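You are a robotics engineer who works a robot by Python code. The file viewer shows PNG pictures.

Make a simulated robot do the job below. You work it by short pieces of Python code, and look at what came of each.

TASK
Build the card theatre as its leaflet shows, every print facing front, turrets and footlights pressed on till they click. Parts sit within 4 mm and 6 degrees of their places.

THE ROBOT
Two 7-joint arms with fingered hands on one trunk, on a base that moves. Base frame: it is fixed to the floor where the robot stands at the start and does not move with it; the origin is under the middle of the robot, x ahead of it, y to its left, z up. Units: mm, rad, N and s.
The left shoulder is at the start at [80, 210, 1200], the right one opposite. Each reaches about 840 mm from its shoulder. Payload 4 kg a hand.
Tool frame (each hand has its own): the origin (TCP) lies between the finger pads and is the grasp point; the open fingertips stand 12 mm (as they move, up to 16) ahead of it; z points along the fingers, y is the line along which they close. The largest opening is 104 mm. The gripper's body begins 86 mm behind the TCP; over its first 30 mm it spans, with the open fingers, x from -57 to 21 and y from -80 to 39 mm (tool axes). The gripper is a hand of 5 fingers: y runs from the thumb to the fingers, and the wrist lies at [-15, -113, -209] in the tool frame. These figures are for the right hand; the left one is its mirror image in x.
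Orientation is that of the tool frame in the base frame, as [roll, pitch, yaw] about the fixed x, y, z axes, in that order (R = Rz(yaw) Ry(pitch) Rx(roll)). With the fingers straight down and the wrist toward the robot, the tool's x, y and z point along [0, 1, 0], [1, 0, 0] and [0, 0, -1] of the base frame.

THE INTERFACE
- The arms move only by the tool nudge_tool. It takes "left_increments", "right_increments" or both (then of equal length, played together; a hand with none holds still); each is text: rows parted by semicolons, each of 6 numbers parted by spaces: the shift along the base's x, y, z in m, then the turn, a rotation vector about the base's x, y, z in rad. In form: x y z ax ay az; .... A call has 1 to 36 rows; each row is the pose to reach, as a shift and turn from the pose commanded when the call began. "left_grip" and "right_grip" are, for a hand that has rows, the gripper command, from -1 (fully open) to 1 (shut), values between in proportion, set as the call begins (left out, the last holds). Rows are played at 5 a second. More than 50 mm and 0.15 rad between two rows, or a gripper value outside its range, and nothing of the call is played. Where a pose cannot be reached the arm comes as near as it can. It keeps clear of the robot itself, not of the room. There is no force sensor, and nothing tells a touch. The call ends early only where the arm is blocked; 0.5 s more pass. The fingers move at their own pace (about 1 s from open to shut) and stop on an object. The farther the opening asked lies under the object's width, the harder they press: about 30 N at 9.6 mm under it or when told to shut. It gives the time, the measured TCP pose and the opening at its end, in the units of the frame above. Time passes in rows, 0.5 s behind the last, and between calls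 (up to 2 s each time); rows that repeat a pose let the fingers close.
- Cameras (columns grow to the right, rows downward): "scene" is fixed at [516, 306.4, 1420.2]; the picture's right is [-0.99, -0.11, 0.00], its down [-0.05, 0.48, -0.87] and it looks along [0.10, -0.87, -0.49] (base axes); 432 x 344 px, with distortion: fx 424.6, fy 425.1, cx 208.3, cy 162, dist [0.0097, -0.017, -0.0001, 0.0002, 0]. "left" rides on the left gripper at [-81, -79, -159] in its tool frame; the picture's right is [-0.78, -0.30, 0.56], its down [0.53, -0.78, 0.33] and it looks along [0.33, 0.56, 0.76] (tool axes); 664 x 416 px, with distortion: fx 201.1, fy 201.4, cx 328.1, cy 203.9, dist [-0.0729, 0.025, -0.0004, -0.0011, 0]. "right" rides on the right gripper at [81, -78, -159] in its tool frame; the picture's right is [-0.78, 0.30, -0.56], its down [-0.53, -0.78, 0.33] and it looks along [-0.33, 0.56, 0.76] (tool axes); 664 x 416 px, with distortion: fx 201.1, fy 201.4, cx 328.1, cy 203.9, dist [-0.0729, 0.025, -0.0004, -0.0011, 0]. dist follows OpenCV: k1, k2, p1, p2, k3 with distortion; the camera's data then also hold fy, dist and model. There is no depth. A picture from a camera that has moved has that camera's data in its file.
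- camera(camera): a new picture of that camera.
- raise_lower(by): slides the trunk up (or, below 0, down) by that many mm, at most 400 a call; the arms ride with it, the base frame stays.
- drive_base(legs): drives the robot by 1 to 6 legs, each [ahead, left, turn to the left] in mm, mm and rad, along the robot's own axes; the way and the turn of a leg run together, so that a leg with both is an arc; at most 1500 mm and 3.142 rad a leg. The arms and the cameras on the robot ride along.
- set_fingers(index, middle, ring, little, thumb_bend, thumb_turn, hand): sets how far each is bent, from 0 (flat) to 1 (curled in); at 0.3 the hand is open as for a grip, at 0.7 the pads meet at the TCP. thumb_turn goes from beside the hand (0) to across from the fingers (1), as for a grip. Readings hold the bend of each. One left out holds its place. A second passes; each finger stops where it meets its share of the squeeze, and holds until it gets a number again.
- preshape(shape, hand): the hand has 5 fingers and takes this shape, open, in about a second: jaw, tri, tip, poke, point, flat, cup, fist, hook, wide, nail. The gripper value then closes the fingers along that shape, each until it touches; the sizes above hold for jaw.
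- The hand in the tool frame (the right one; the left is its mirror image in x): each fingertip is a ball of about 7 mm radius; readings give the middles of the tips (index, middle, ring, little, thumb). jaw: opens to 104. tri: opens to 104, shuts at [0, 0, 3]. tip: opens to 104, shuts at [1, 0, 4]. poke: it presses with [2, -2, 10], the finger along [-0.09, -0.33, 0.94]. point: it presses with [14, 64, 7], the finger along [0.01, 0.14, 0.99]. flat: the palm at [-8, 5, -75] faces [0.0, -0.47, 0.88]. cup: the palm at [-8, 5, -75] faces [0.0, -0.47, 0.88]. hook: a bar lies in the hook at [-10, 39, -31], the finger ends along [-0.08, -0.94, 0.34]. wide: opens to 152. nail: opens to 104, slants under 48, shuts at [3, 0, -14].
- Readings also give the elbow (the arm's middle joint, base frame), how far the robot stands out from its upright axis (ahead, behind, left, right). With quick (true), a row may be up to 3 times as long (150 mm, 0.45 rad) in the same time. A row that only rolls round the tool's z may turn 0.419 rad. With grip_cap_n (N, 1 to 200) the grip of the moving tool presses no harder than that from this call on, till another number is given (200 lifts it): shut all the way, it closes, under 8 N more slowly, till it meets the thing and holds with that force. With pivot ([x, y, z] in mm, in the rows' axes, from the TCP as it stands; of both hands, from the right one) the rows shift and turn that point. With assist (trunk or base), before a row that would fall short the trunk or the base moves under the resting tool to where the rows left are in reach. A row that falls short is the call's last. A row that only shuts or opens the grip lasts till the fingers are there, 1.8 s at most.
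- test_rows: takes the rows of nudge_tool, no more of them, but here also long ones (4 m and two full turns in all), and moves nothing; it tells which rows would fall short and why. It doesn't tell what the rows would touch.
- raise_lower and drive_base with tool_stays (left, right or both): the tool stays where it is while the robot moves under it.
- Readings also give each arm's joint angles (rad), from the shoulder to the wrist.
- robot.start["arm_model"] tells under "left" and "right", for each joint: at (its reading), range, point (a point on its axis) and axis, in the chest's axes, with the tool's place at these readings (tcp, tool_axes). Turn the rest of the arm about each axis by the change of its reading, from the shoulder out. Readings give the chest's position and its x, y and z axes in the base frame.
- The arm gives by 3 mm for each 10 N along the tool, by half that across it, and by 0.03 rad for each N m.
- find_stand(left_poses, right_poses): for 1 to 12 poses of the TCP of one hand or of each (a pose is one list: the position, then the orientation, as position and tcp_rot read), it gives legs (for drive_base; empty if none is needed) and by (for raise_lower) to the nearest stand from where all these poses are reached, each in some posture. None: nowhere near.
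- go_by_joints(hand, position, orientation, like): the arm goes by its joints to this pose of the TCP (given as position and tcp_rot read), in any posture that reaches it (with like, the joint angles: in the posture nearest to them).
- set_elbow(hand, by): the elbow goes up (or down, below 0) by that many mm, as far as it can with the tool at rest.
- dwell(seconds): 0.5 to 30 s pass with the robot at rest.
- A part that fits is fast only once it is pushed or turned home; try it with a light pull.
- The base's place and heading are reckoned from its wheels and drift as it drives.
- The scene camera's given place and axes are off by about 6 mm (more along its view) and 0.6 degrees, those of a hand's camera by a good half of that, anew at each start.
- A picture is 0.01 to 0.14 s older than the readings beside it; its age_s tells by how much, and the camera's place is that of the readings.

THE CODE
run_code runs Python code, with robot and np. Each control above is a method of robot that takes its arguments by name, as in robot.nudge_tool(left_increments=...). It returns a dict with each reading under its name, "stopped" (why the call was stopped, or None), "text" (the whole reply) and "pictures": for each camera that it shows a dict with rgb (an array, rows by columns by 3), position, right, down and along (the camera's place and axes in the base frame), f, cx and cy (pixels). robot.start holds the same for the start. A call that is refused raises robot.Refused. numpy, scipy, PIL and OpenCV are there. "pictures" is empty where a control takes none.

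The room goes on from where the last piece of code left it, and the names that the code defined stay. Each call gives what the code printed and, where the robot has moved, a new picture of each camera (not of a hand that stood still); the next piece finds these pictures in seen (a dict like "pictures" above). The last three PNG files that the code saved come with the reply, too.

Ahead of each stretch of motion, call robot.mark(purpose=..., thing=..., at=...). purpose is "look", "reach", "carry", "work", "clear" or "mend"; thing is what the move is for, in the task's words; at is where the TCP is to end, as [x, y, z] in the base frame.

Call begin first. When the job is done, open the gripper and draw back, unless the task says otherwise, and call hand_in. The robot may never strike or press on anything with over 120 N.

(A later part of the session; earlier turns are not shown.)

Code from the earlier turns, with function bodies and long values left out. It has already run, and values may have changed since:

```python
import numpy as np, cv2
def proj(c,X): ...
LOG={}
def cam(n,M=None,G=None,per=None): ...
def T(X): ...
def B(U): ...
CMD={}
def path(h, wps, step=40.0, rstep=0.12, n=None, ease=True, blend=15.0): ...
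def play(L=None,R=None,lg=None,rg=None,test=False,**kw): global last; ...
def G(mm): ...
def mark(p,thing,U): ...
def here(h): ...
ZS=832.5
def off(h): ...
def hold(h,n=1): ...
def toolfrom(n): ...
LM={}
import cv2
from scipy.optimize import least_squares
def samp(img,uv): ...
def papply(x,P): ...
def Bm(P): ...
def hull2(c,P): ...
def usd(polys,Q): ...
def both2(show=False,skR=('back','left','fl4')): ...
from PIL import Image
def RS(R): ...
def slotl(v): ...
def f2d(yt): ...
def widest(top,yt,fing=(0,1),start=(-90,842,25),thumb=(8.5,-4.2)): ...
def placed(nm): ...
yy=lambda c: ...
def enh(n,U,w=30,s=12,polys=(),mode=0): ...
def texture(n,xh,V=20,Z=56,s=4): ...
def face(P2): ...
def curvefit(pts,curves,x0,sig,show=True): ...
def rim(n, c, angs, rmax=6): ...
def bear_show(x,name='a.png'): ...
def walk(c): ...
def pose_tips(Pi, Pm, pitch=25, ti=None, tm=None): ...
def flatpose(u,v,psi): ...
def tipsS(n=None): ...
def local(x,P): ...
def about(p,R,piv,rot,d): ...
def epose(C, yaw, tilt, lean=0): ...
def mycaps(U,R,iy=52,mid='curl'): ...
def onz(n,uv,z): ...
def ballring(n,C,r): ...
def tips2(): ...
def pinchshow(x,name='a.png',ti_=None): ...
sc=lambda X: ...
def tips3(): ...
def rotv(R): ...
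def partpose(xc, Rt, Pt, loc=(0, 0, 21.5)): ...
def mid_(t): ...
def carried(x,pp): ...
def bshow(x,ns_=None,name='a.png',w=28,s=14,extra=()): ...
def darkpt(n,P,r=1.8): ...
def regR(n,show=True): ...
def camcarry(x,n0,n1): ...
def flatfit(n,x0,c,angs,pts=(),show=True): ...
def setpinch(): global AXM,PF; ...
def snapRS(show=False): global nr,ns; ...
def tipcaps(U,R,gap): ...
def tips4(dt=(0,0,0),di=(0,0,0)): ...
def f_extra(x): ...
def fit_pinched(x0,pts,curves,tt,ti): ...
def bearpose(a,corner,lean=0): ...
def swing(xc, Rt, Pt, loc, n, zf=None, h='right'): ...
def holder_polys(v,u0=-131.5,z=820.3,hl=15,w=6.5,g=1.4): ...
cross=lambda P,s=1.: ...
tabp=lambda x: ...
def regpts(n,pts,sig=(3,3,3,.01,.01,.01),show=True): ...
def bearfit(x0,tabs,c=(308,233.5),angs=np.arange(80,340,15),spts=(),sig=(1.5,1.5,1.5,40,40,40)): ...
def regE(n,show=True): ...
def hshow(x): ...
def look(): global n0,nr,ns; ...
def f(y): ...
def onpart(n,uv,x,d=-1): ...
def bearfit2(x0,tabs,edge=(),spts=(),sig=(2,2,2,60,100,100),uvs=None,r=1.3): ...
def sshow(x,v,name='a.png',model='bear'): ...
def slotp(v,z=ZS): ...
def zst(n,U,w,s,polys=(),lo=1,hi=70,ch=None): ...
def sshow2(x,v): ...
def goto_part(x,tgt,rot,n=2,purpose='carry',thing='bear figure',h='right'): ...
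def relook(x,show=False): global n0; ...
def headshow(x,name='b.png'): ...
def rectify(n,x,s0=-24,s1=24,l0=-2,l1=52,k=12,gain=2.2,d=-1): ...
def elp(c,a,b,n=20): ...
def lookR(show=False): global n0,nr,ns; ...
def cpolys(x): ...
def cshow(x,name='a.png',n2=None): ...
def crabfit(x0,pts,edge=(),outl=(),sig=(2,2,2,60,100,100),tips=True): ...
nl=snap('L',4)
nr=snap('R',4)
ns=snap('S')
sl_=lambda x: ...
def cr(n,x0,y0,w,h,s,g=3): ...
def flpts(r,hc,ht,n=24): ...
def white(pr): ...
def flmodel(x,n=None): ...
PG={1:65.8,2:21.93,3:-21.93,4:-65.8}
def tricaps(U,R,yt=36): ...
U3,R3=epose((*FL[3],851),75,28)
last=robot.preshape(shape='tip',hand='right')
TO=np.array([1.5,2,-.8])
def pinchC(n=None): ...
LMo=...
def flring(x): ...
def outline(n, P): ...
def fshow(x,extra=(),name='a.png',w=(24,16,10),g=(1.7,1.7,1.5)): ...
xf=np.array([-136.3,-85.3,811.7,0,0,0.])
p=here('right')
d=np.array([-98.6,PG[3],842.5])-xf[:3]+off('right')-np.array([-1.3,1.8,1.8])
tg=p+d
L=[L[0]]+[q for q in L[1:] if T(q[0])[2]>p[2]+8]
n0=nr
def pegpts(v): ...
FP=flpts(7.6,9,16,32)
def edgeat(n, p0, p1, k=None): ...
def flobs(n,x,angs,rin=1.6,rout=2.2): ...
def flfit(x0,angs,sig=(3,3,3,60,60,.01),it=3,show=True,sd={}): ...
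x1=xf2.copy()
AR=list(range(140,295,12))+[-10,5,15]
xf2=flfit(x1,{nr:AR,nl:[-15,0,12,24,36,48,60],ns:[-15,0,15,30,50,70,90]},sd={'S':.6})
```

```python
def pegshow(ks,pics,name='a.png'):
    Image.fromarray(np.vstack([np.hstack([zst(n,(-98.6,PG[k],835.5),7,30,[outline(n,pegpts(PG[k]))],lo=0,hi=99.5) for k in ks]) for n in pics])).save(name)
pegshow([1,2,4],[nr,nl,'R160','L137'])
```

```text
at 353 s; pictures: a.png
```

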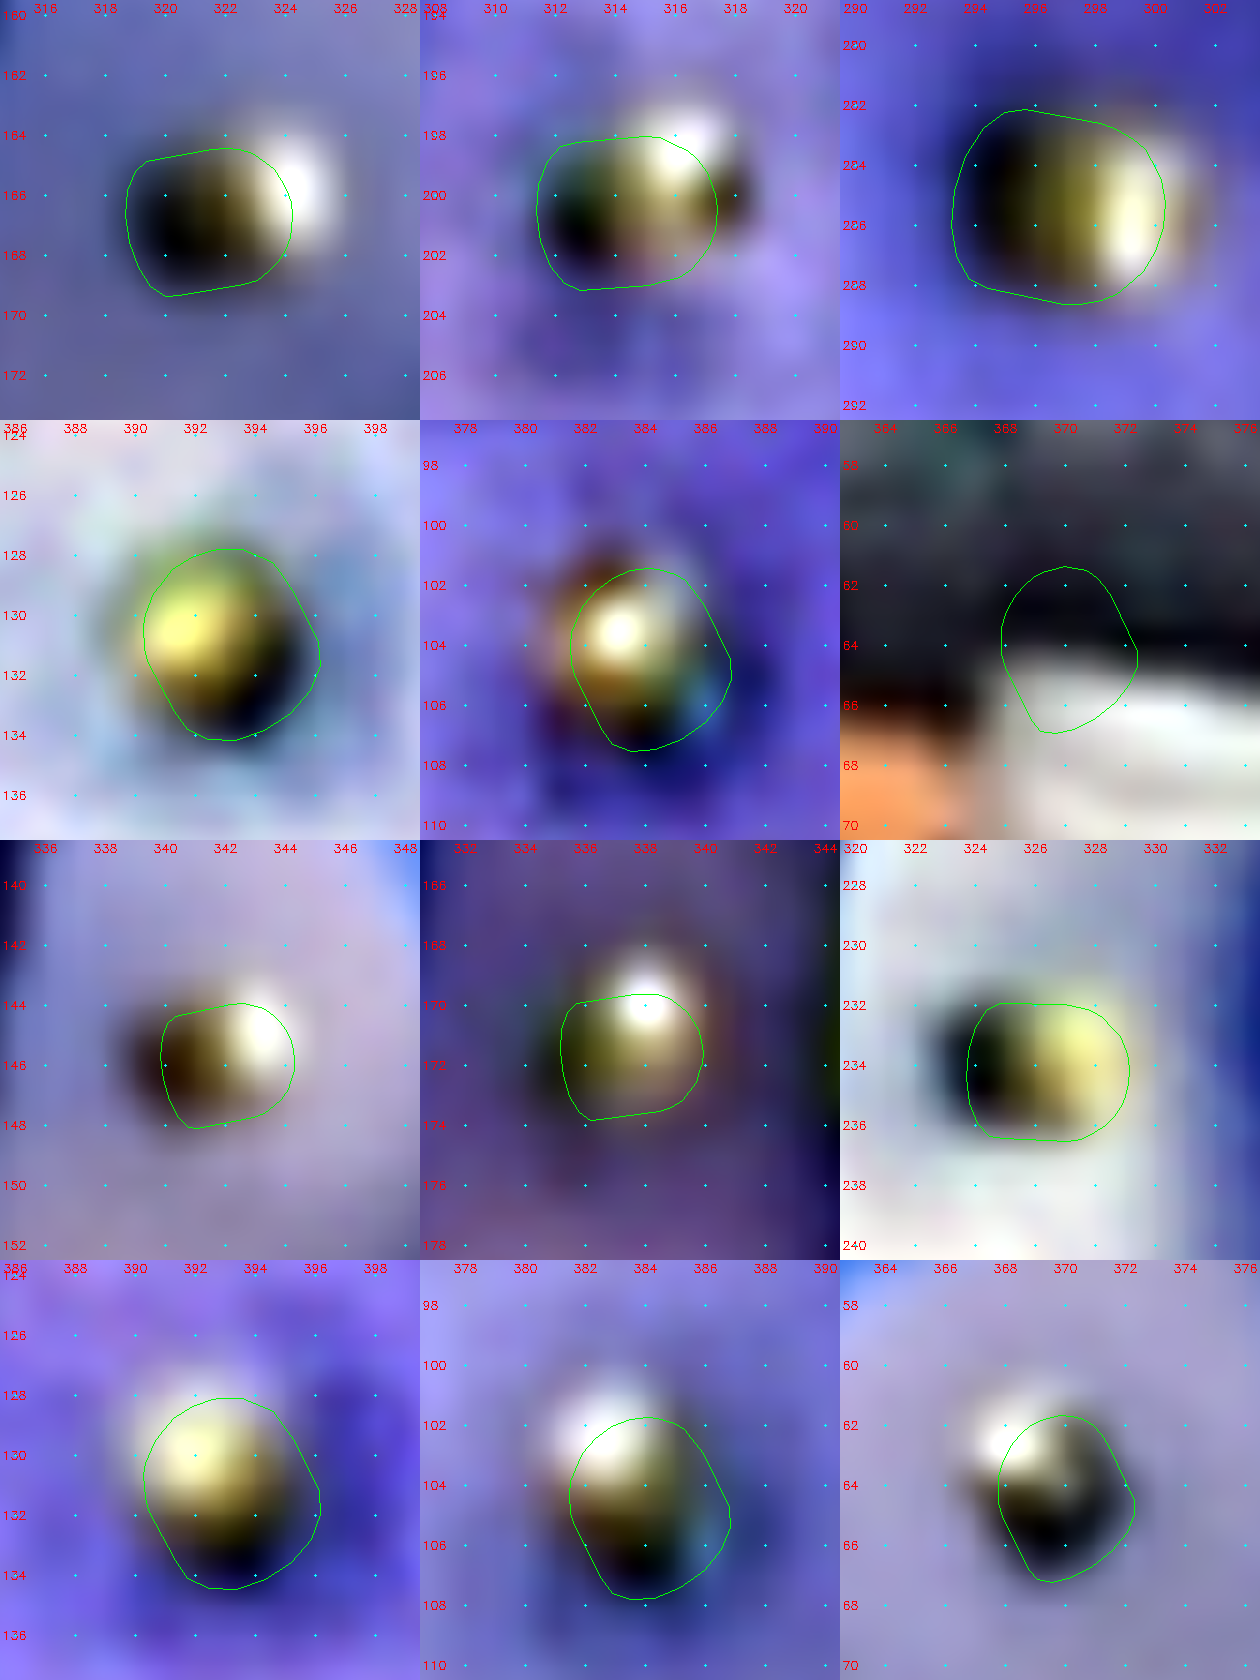

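```python
def pegrect(n,k,S=np.arange(-7,7.01,.25),H=np.arange(12,-5.01,-.25),u0=-98.6):
    c=T(cam(n)['position']); P0=np.array([u0,PG[k],ZS]); d=P0-c; a=np.cross(d,[0,0,1.]); a/=np.linalg.norm(a)
    SS,HH=np.meshgrid(S,H); P=P0+SS.ravel()[:,None]*a+HH.ravel()[:,None]*np.array([0,0,1.])
    uv=proj(cam(n),Bm(P)).reshape(SS.shape+(2,)).astype(np.float32)
    return cv2.remap(np.asarray(LOG[n]['rgb'],np.float32),uv[...,0],uv[...,1],cv2.INTER_CUBIC),a
def pegim(ns_,k):
    A=np.mean([pegrect(n,k)[0] for n in ns_],0); a=pegrect(ns_[0],k)[1]
    bg=(A[:,:4].mean(1,keepdims=True)*np.linspace(1,0,A.shape[1])[None,:,None]+A[:,-4:].mean(1,keepdims=True)*np.linspace(0,1,A.shape[1])[None,:,None])
    D=np.log(A+4)-np.log(bg+4); Y=D[...,1]-D[...,2]; M=np.linalg.norm(D,axis=2)
    S=np.arange(-7,7.01,.25); out=[]
    for W in (Y,M):
        w=np.clip(W[20:56]-.35*W[20:56].max(),0,None); out.append(round(float((w.sum(0)*S).sum()/w.sum()),2))
    im=np.hstack([np.clip((A-A.min((0,1)))/(np.ptp(A,axis=(0,1)))*255,0,255),np.repeat((np.clip(Y/Y.max(),0,1)*255)[...,None],3,2)]).astype(np.uint8)
    im=cv2.resize(im,None,fx=4,fy=4,interpolation=cv2.INTER_CUBIC)
    for x0 in (0,57*4):
        cv2.line(im,(x0+114,0),(x0+114,275),(255,0,0),1); cv2.line(im,(x0,194),(x0+228,194),(255,0,0),1)
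    print(ns_[0],k,'side axis',a[:2].round(2),out); return im
Ls=['L137','L138','L139']
Image.fromarray(np.vstack([np.hstack([pegim(g,k) for k in ks]) for g,ks in [(Ls,(1,2,3,4)),(['L125','L125'],(1,2,3,4)),(['R163'],(1,2,4,4)),(['R157','R158','R159'],(1,2,3,3)),(['R141','R144'],(3,3,4,4))]])).save('a.png')
```

```text
L137 1 side axis [-0.99 -0.1 ] [-0.17, -0.25]
L137 2 side axis [-1.   -0.08] [-0.7, -0.87]
L137 3 side axis [-1.   -0.07] [-0.32, -0.22]
L137 4 side axis [-1.   -0.06] [-1.05, -0.85]
L125 1 side axis [-0.99 -0.11] [0.83, 0.73]
L125 2 side axis [-1.   -0.09] [0.59, 0.3]
L125 3 side axis [-1.   -0.07] [0.3, 0.12]
L125 4 side axis [-1.   -0.06] [1.28, 1.3]
R163 1 side axis [ 0.62 -0.78] [0.14, 0.28]
R163 2 side axis [ 0.47 -0.89] [-0.05, 0.17]
R163 4 side axis [-0.02 -1.  ] [-0.12, 0.03]
R163 4 side axis [-0.02 -1.  ] [-0.12, 0.03]
R157 1 side axis [ 0.28 -0.96] [0.17, 0.26]
R157 2 side axis [-0.06 -1.  ] [0.22, 0.44]
R157 3 side axis [-0.38 -0.92] [0.02, -0.07]
R157 3 side axis [-0.38 -0.92] [0.02, -0.07]
R141 3 side axis [ 0.65 -0.76] [0.1, 0.05]
R141 3 side axis [ 0.65 -0.76] [0.1, 0.05]
R141 4 side axis [ 0.53 -0.85] [0.2, 0.28]
R141 4 side axis [ 0.53 -0.85] [0.2, 0.28]
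at 353 s; pictures: a.png
```

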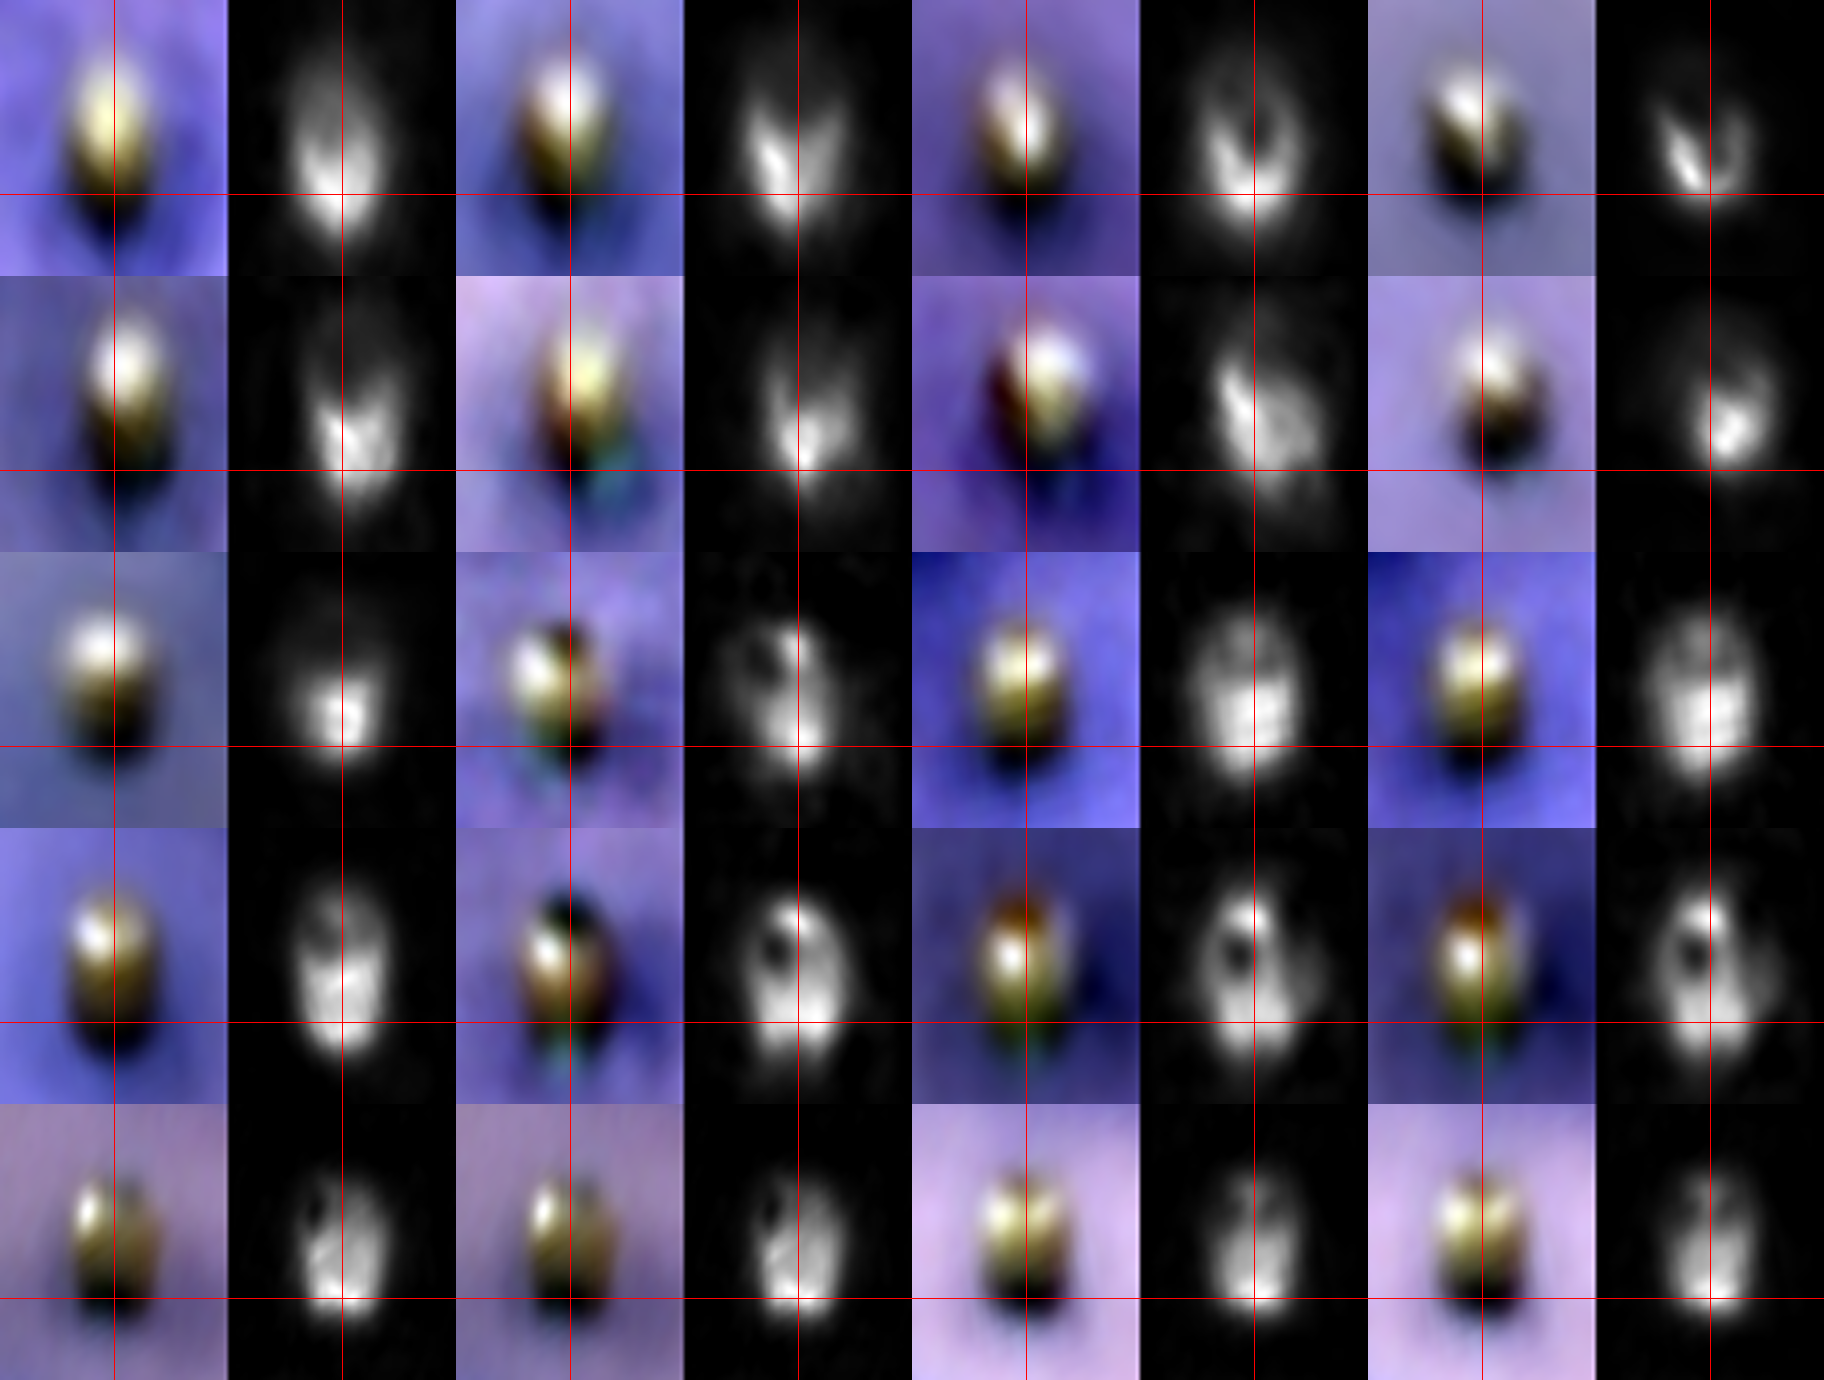

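```python
def pegpts(v): return flpts(2.7,4,6.7,16)+np.array([-98.6,v,ZS])
def nudge(ds,h='right',**kw):
    p=here(h); Rc=CMD[h][1]; L=[(B(p+np.array(d,float)),Rc) for d in ds]
    return play(R=L,**kw) if h=='right' else play(L=L,**kw)
AL=[-15,0,12,24,36,48,60]; AS=[-15,0,15,30,50,70,90]
def flook(x,k,angs=None,show=False,sig=(2,2,2,50,50,.01)):
    global n0
    n0=nr; both2(show); xc=camcarry(x,n0,nr); print('carried',xc.round(1))
    x=flfit(xc,dict(zip((nr,nl,ns),angs or (AR,AL,AS))),sd={'S':.6},sig=sig); print('off peg',(x[:3]-[-98.5,PG[k],ZS]).round(1),[last['right_fingertips'][i] for i in(0,4)])
    fshow(x,extra=[pegpts(PG[k])],g=(2.4,2.6,2)); return x
nudge([(1.0,-1.3,.6)])
xf2=flook(xf2,3)
```

```text
t 353.8 chest z 1290.6
right at [-98.37 -21.33 854.3 ] off [0.27 1.82 1.7 ] rot off [12.32  1.58 10.07] gap 10.7 q [ 0.12 -0.28 -0.46  1.88 -2.85  0.92  1.84] elb [-495. -205. 1006.]
pic L141
pic R164
pic S124
carried [-98.8 -21.2 840.7  33.4 -17.8   8.2]
fl [ -98.   -21.3  837.7   32.2 -100.9    8.2] sd [ 0.3  0.2  0.3 33.9 66. ] {'R164': [0.4, 0.2, 0.0, -0.1, 0.1, 0.3, 0.2, -0.0, 0.0, 0.1, 0.1, 0.2, 0.2, -0.0, 0.8, -0.7], 'L141': [-0.2, -0.2, -0.2, -0.2, -0.1, -0.2, -0.2], 'S124': [0.6, 0.3, 0.4, 0.1, -0.1, -0.6, -0.8]}
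off peg [0.5 0.6 4.9] [[2.3, 5.0, 2.4], [0.4, -8.4, 0.5]]
at 354 s; pictures: scene, a.png
```

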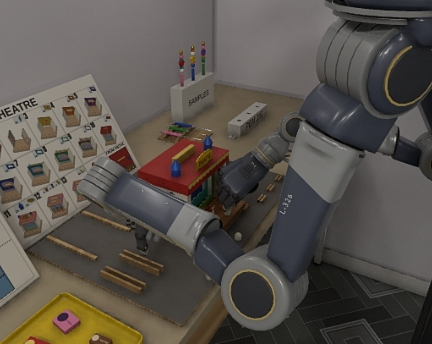

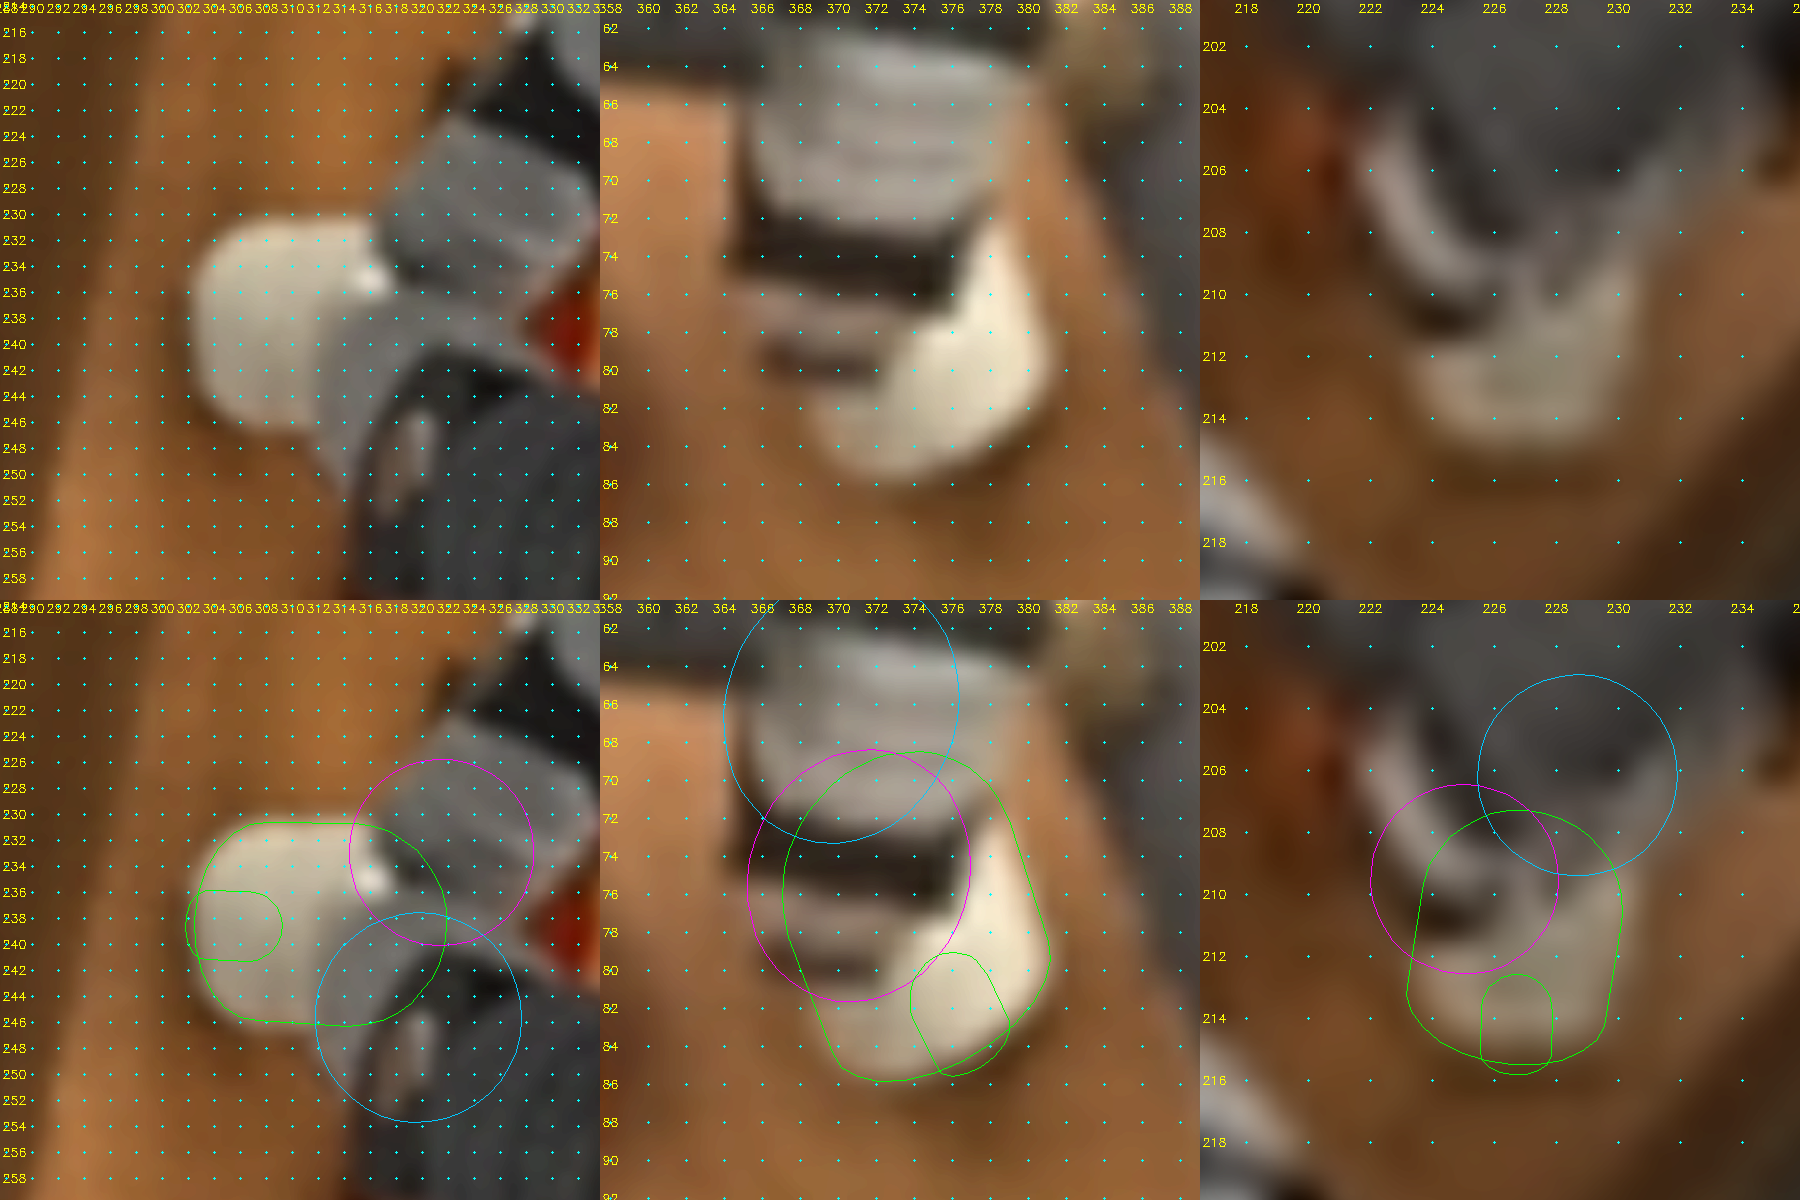

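```python
mark('work','footlight',here('right')+[-1,0,-6])
nudge([(-.4,0,-1.2),(-.8,0,-3),(-1,0,-4.8),(-1,0,-6)])
n0=nr; both2(); x1=xf2.copy(); x1[2]=834.5; x1[4]=-40
AR2=list(range(120,285,12)); AL2=[-15,0,12,24,36,48,60,75,90,105]
xf3=flfit(x1,{nr:AR2,nl:AL2,ns:AS},sd={'S':.6}); print((xf3[:3]-[-98.5,PG[3],ZS]).round(1),[last['right_fingertips'][i] for i in(0,4)],pinchC())
fshow(xf3,extra=[pegpts(PG[3])],g=(2.4,2.6,2))
```

```text
t 355.1 chest z 1290.7
right at [-100.4   -21.69  852.  ] off [-0.76  1.46  5.4 ] rot off [ 7.68 -5.48  4.71] gap 3.9 q [ 0.25 -0.31 -0.55  1.87 -2.85  0.91  1.79] elb [-499. -196. 1008.]
pic L142
pic R165
pic S125
fl [-98.3 -21.6 835.1   9.3 -36.6   8.2] sd [ 0.3  0.2  0.2 41.  43.5] {'R165': [0.2, 0.1, 0.2, -0.4, -0.7, -0.4, 0.1, 0.6, 0.6, 0.3, 0.2, -0.0, -0.1, -0.5], 'L142': [0.5, -0.1, -0.2, -0.2, -0.1, 0.1, 0.1, 0.0, -0.0, 0.1], 'S125': [0.9, 0.8, 0.7, 0.1, -0.0, -0.1, -0.3]}
[0.2 0.4 2.3] [[1.8, 5.2, 2.2], [-0.8, -8.9, 1.8]] [-98.54 -20.79 849.14]
at 355 s; pictures: scene, right, a.png
```

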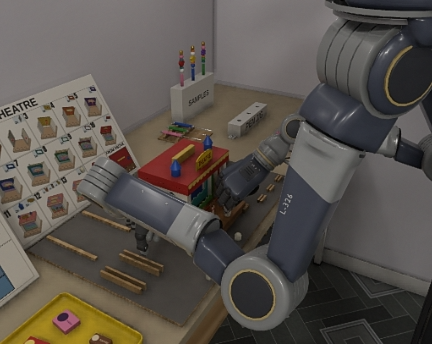

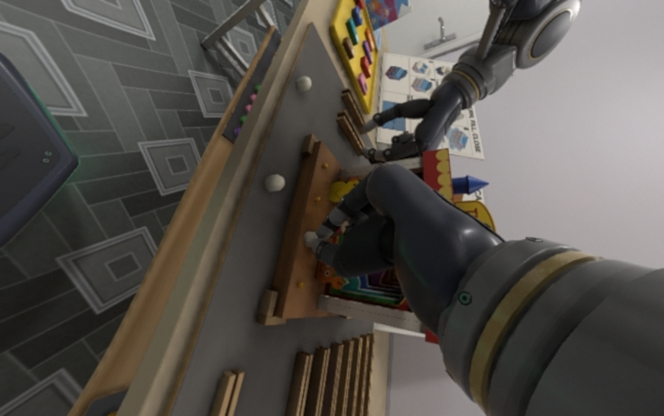

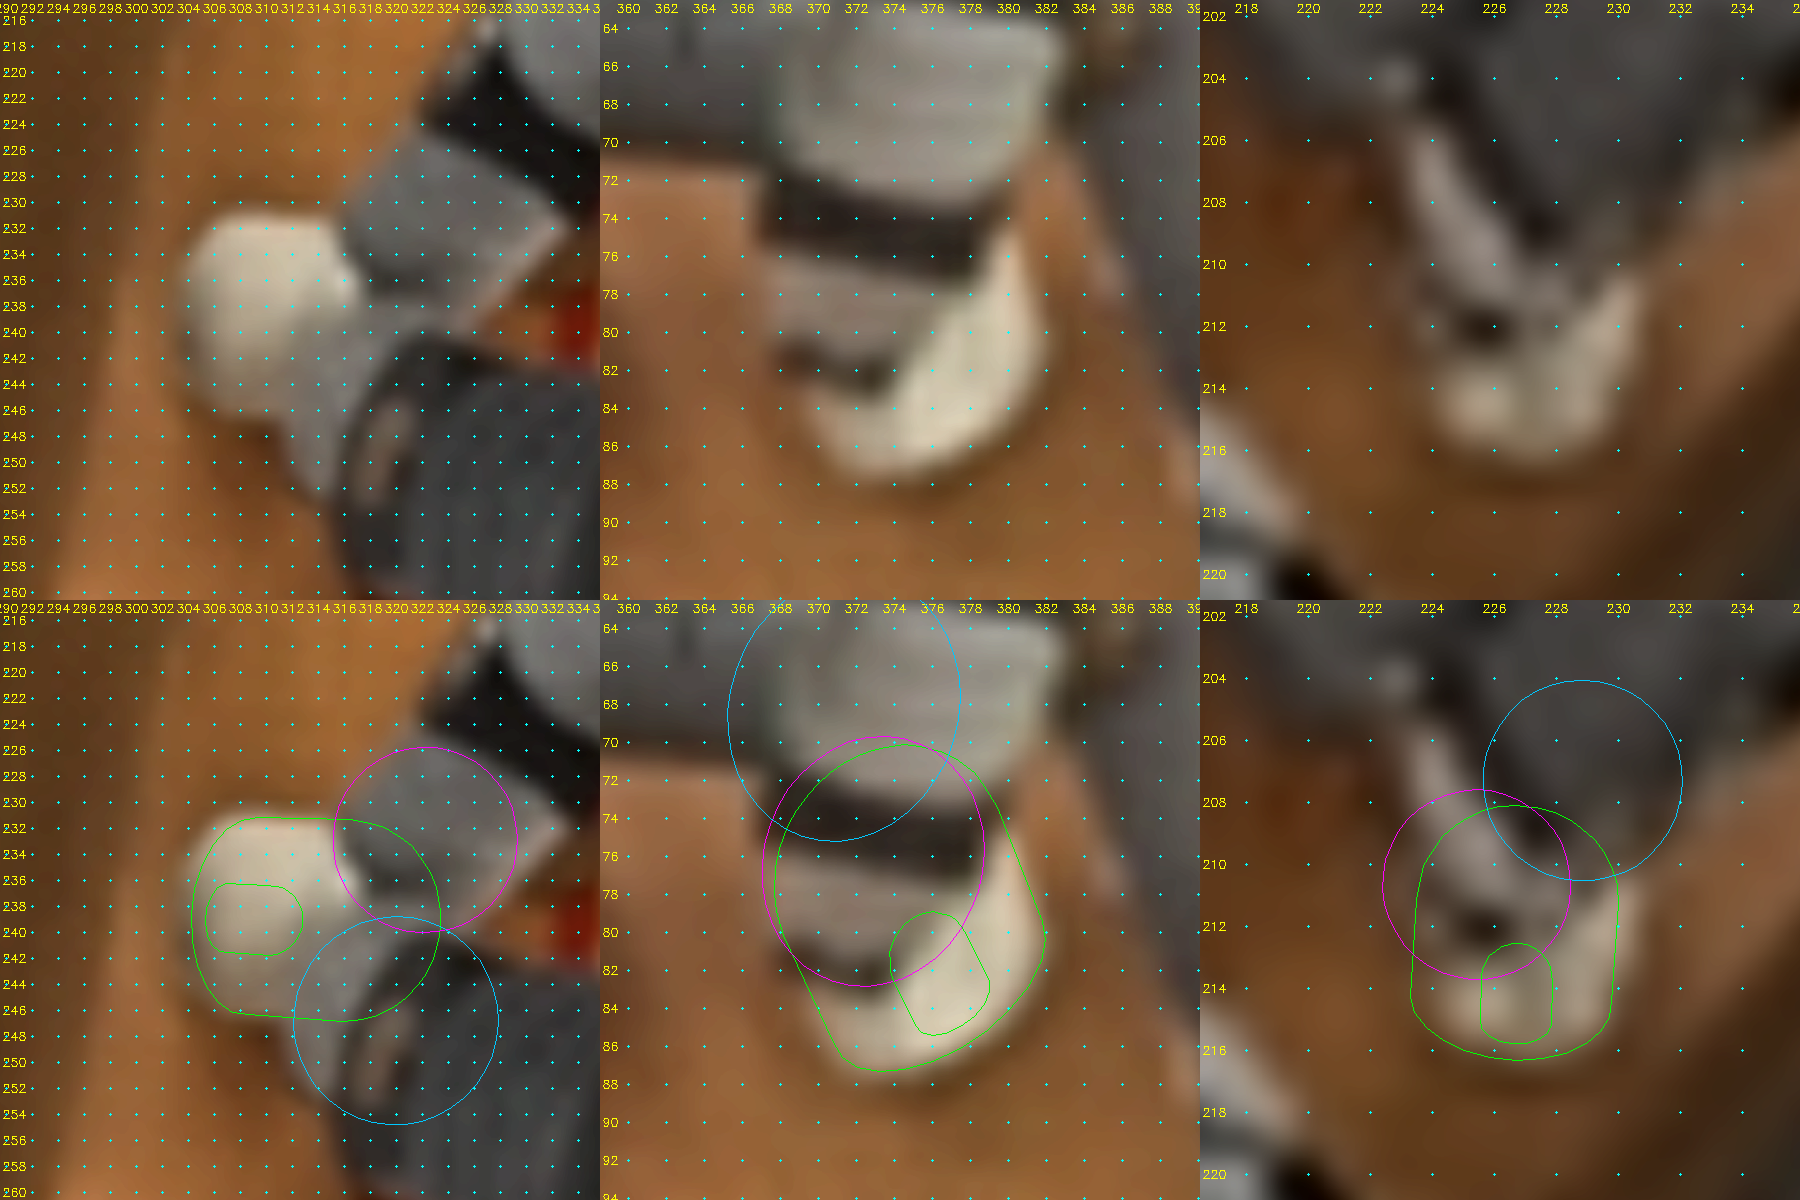

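```python
nudge([(0,0,-1.5),(0,0,-3),(0,0,-4.2)])
n0=nr; both2(); x1=xf3.copy(); x1[2]=833.8
xf3=flfit(x1,{nr:AR2,nl:AL2,ns:AS},sd={'S':.6}); print((xf3[:3]-[-98.5,PG[3],ZS]).round(1),[last['right_fingertips'][i] for i in(0,4)],pinchC())
fshow(xf3,extra=[pegpts(PG[3])],g=(2.4,2.6,2))
```

```text
t 355.9 chest z 1289.4
right at [-100.98  -20.64  849.5 ] off [-1.34  2.51  7.1 ] rot off [ 5.72 -5.99  4.77] gap 3.3 q [ 0.3  -0.32 -0.59  1.87 -2.86  0.91  1.77] elb [-503. -189. 1011.]
pic L143
pic R166
pic S126
fl [-98.  -21.5 834.  -21.  -29.1   8.2] sd [ 0.3  0.2  0.2 42.9 45.4] {'R166': [0.3, 0.2, 0.1, -0.3, -0.8, -0.4, 0.1, 0.8, 0.9, 0.3, 0.1, 0.1, 0.0, -0.9], 'L143': [0.7, -0.1, -0.3, -0.3, -0.1, 0.0, 0.1, 0.1, -0.1, 0.2], 'S126': [0.6, 0.7, 0.5, 0.3, 0.1, -0.2, -0.4]}
[0.5 0.4 1.2] [[1.8, 5.2, 2.2], [-1.0, -8.4, 2.5]] [-98.54 -19.9  847.86]
at 356 s; pictures: scene, a.png
```

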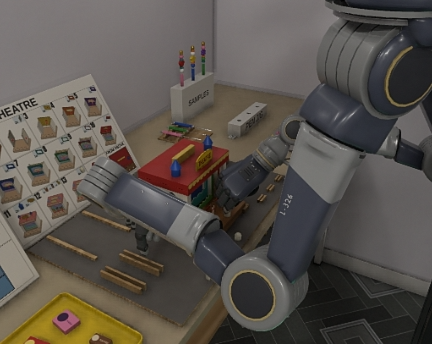

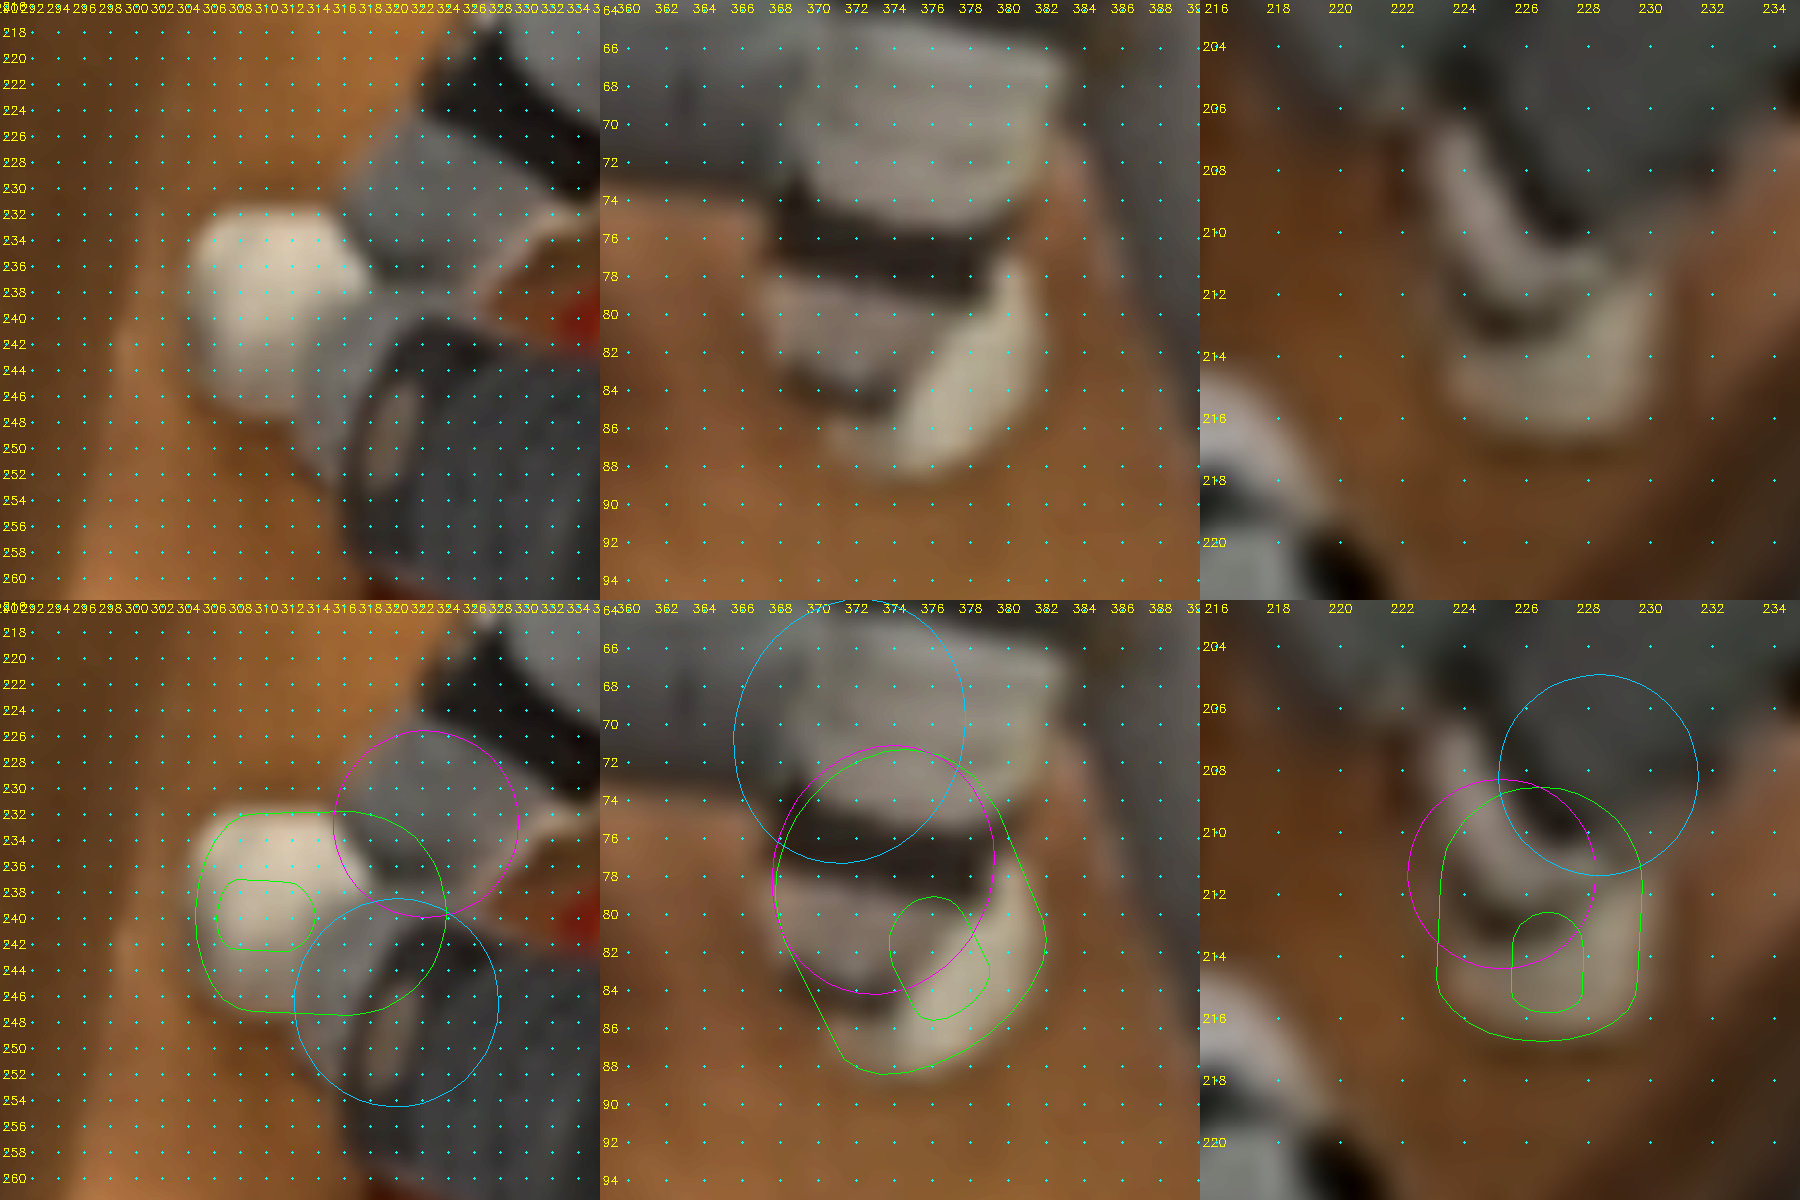

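```python
nudge([(.3,-.4,-1.5),(.5,-.8,-3)])
n0=nr; nl0=nl; both2(); x1=xf3.copy()
xf3=flfit(x1,{nr:AR2,nl:AL2,ns:AS},sd={'S':.6}); print((xf3[:3]-[-98.5,PG[3],ZS]).round(1),[last['right_fingertips'][i] for i in(0,4)],pinchC())
fshow(xf3,extra=[pegpts(PG[3])],g=(2.4,2.6,2))
Image.fromarray(np.hstack([cr(n,350,50,60,60,12,2.2) for n in(nl0,nl)])).save('b.png')
```

```text
t 356.5 chest z 1289.4
right at [-100.77  -22.08  848.6 ] off [-1.63  1.87  9.2 ] rot off [  6.09 -11.29   0.73] gap 3.7 q [ 0.33 -0.33 -0.61  1.86 -2.86  0.91  1.75] elb [-505. -185. 1011.]
pic L144
pic R167
pic S127
fl [-98.2 -21.8 833.8 -42.2  35.4   8.2] sd [ 0.3  0.2  0.2 42.8 54.7] {'R167': [0.3, 0.1, 0.3, -0.4, -0.7, -0.4, 0.3, 0.6, 0.7, 0.3, 0.2, 0.2, -0.1, -1.1], 'L144': [-0.8, -0.0, -0.2, -0.2, -0.0, -0.0, 0.1, 0.1, 0.0, -0.5], 'S127': [0.6, 0.7, 0.4, 0.2, 0.1, -0.2, -0.4]}
[0.3 0.2 0.9] [[2.5, 5.1, 4.7], [-1.0, -8.4, 2.5]] [-98.8  -20.56 846.54]
at 357 s; pictures: scene, a.png, b.png
```

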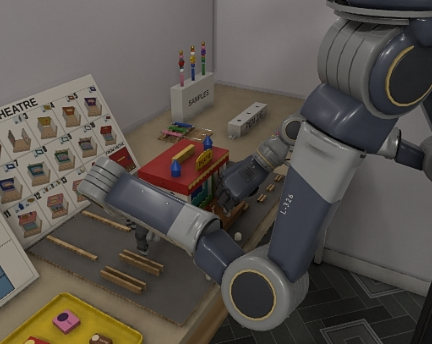

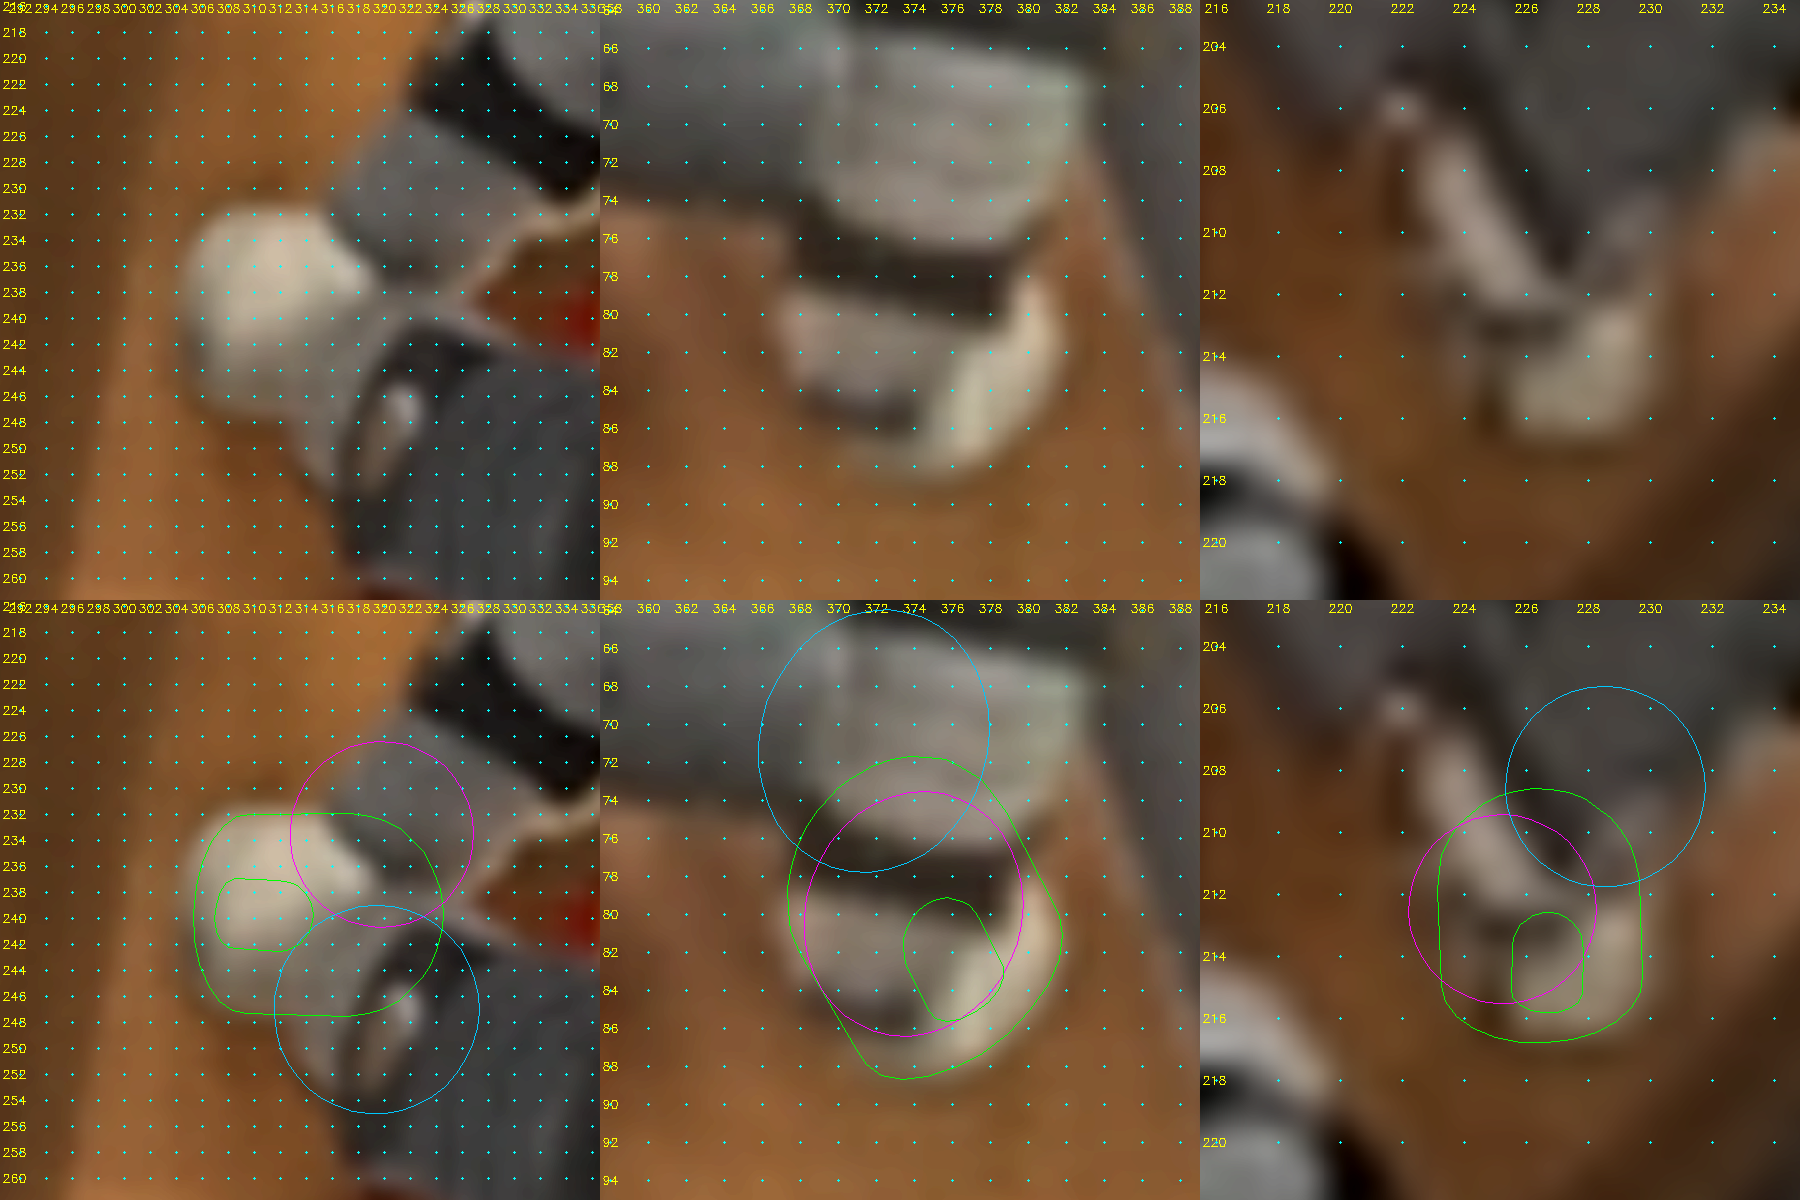

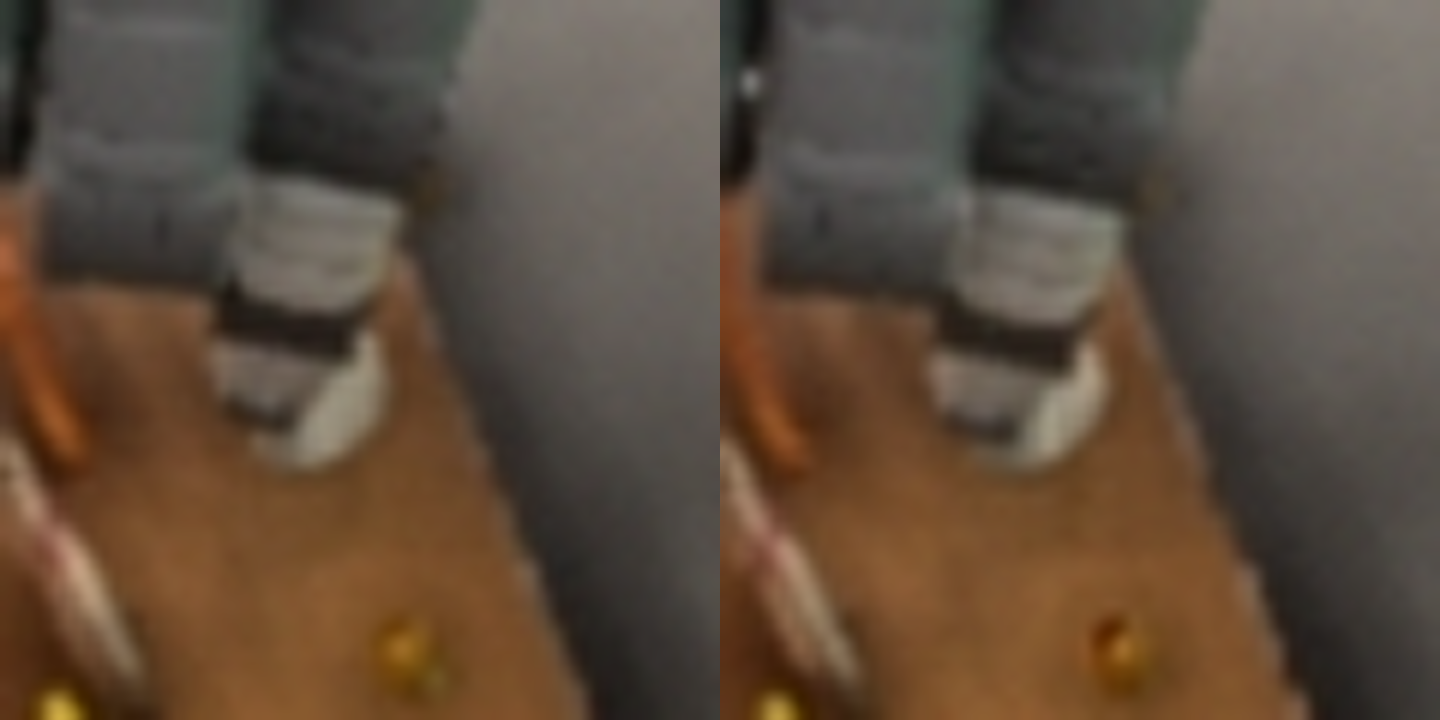

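```python
mark('work','footlight',here('right')+[-.5,-1,2.5])
nudge([(0,0,7.5),(-.3,-.5,7.5),(-.5,-1,4),(-.5,-1,2.5)],rg=G(25))
n0=nr; both2(); print(pinchC(),[last['right_fingertips'][i] for i in(0,4)])
xf3=flfit(xf3,{nr:list(range(140,295,12))+[-10,5,15],nl:AL},sd={'S':.6}); print((xf3[:3]-[-98.5,PG[3],ZS]).round(1))
fshow(xf3,g=(2.4,2.6,2))
```

```text
t 357.6 chest z 1289.9
right at [-100.76  -22.84  843.8 ] off [-1.12  2.11  1.9 ] rot off [1.04 0.44 2.47] gap 28.4 q [ 0.3  -0.33 -0.59  1.86 -2.86  0.91  1.76] elb [-507. -187. 1007.]
pic L145
pic R168
pic S128
[-98.84 -21.73 842.13] [[-0.3, 20.3, 4.5], [0.3, -20.8, 3.2]]
fl [-101.2  -22.8  833.5 -186.4  269.5    8.2] sd [ 0.3  0.3  0.2 40.5 44.6] {'R168': [0.2, -0.4, -0.6, -0.4, 0.0, 0.4, 0.0, -0.2, 0.2, 0.1, -0.1, -0.2, -0.2, -0.1, -0.0, 0.2], 'L145': [-0.1, 0.4, 0.1, 0.1, 0.3, 0.2, -0.1]}
[-2.7 -0.8  0.6]
at 358 s; pictures: scene, right, a.png
```

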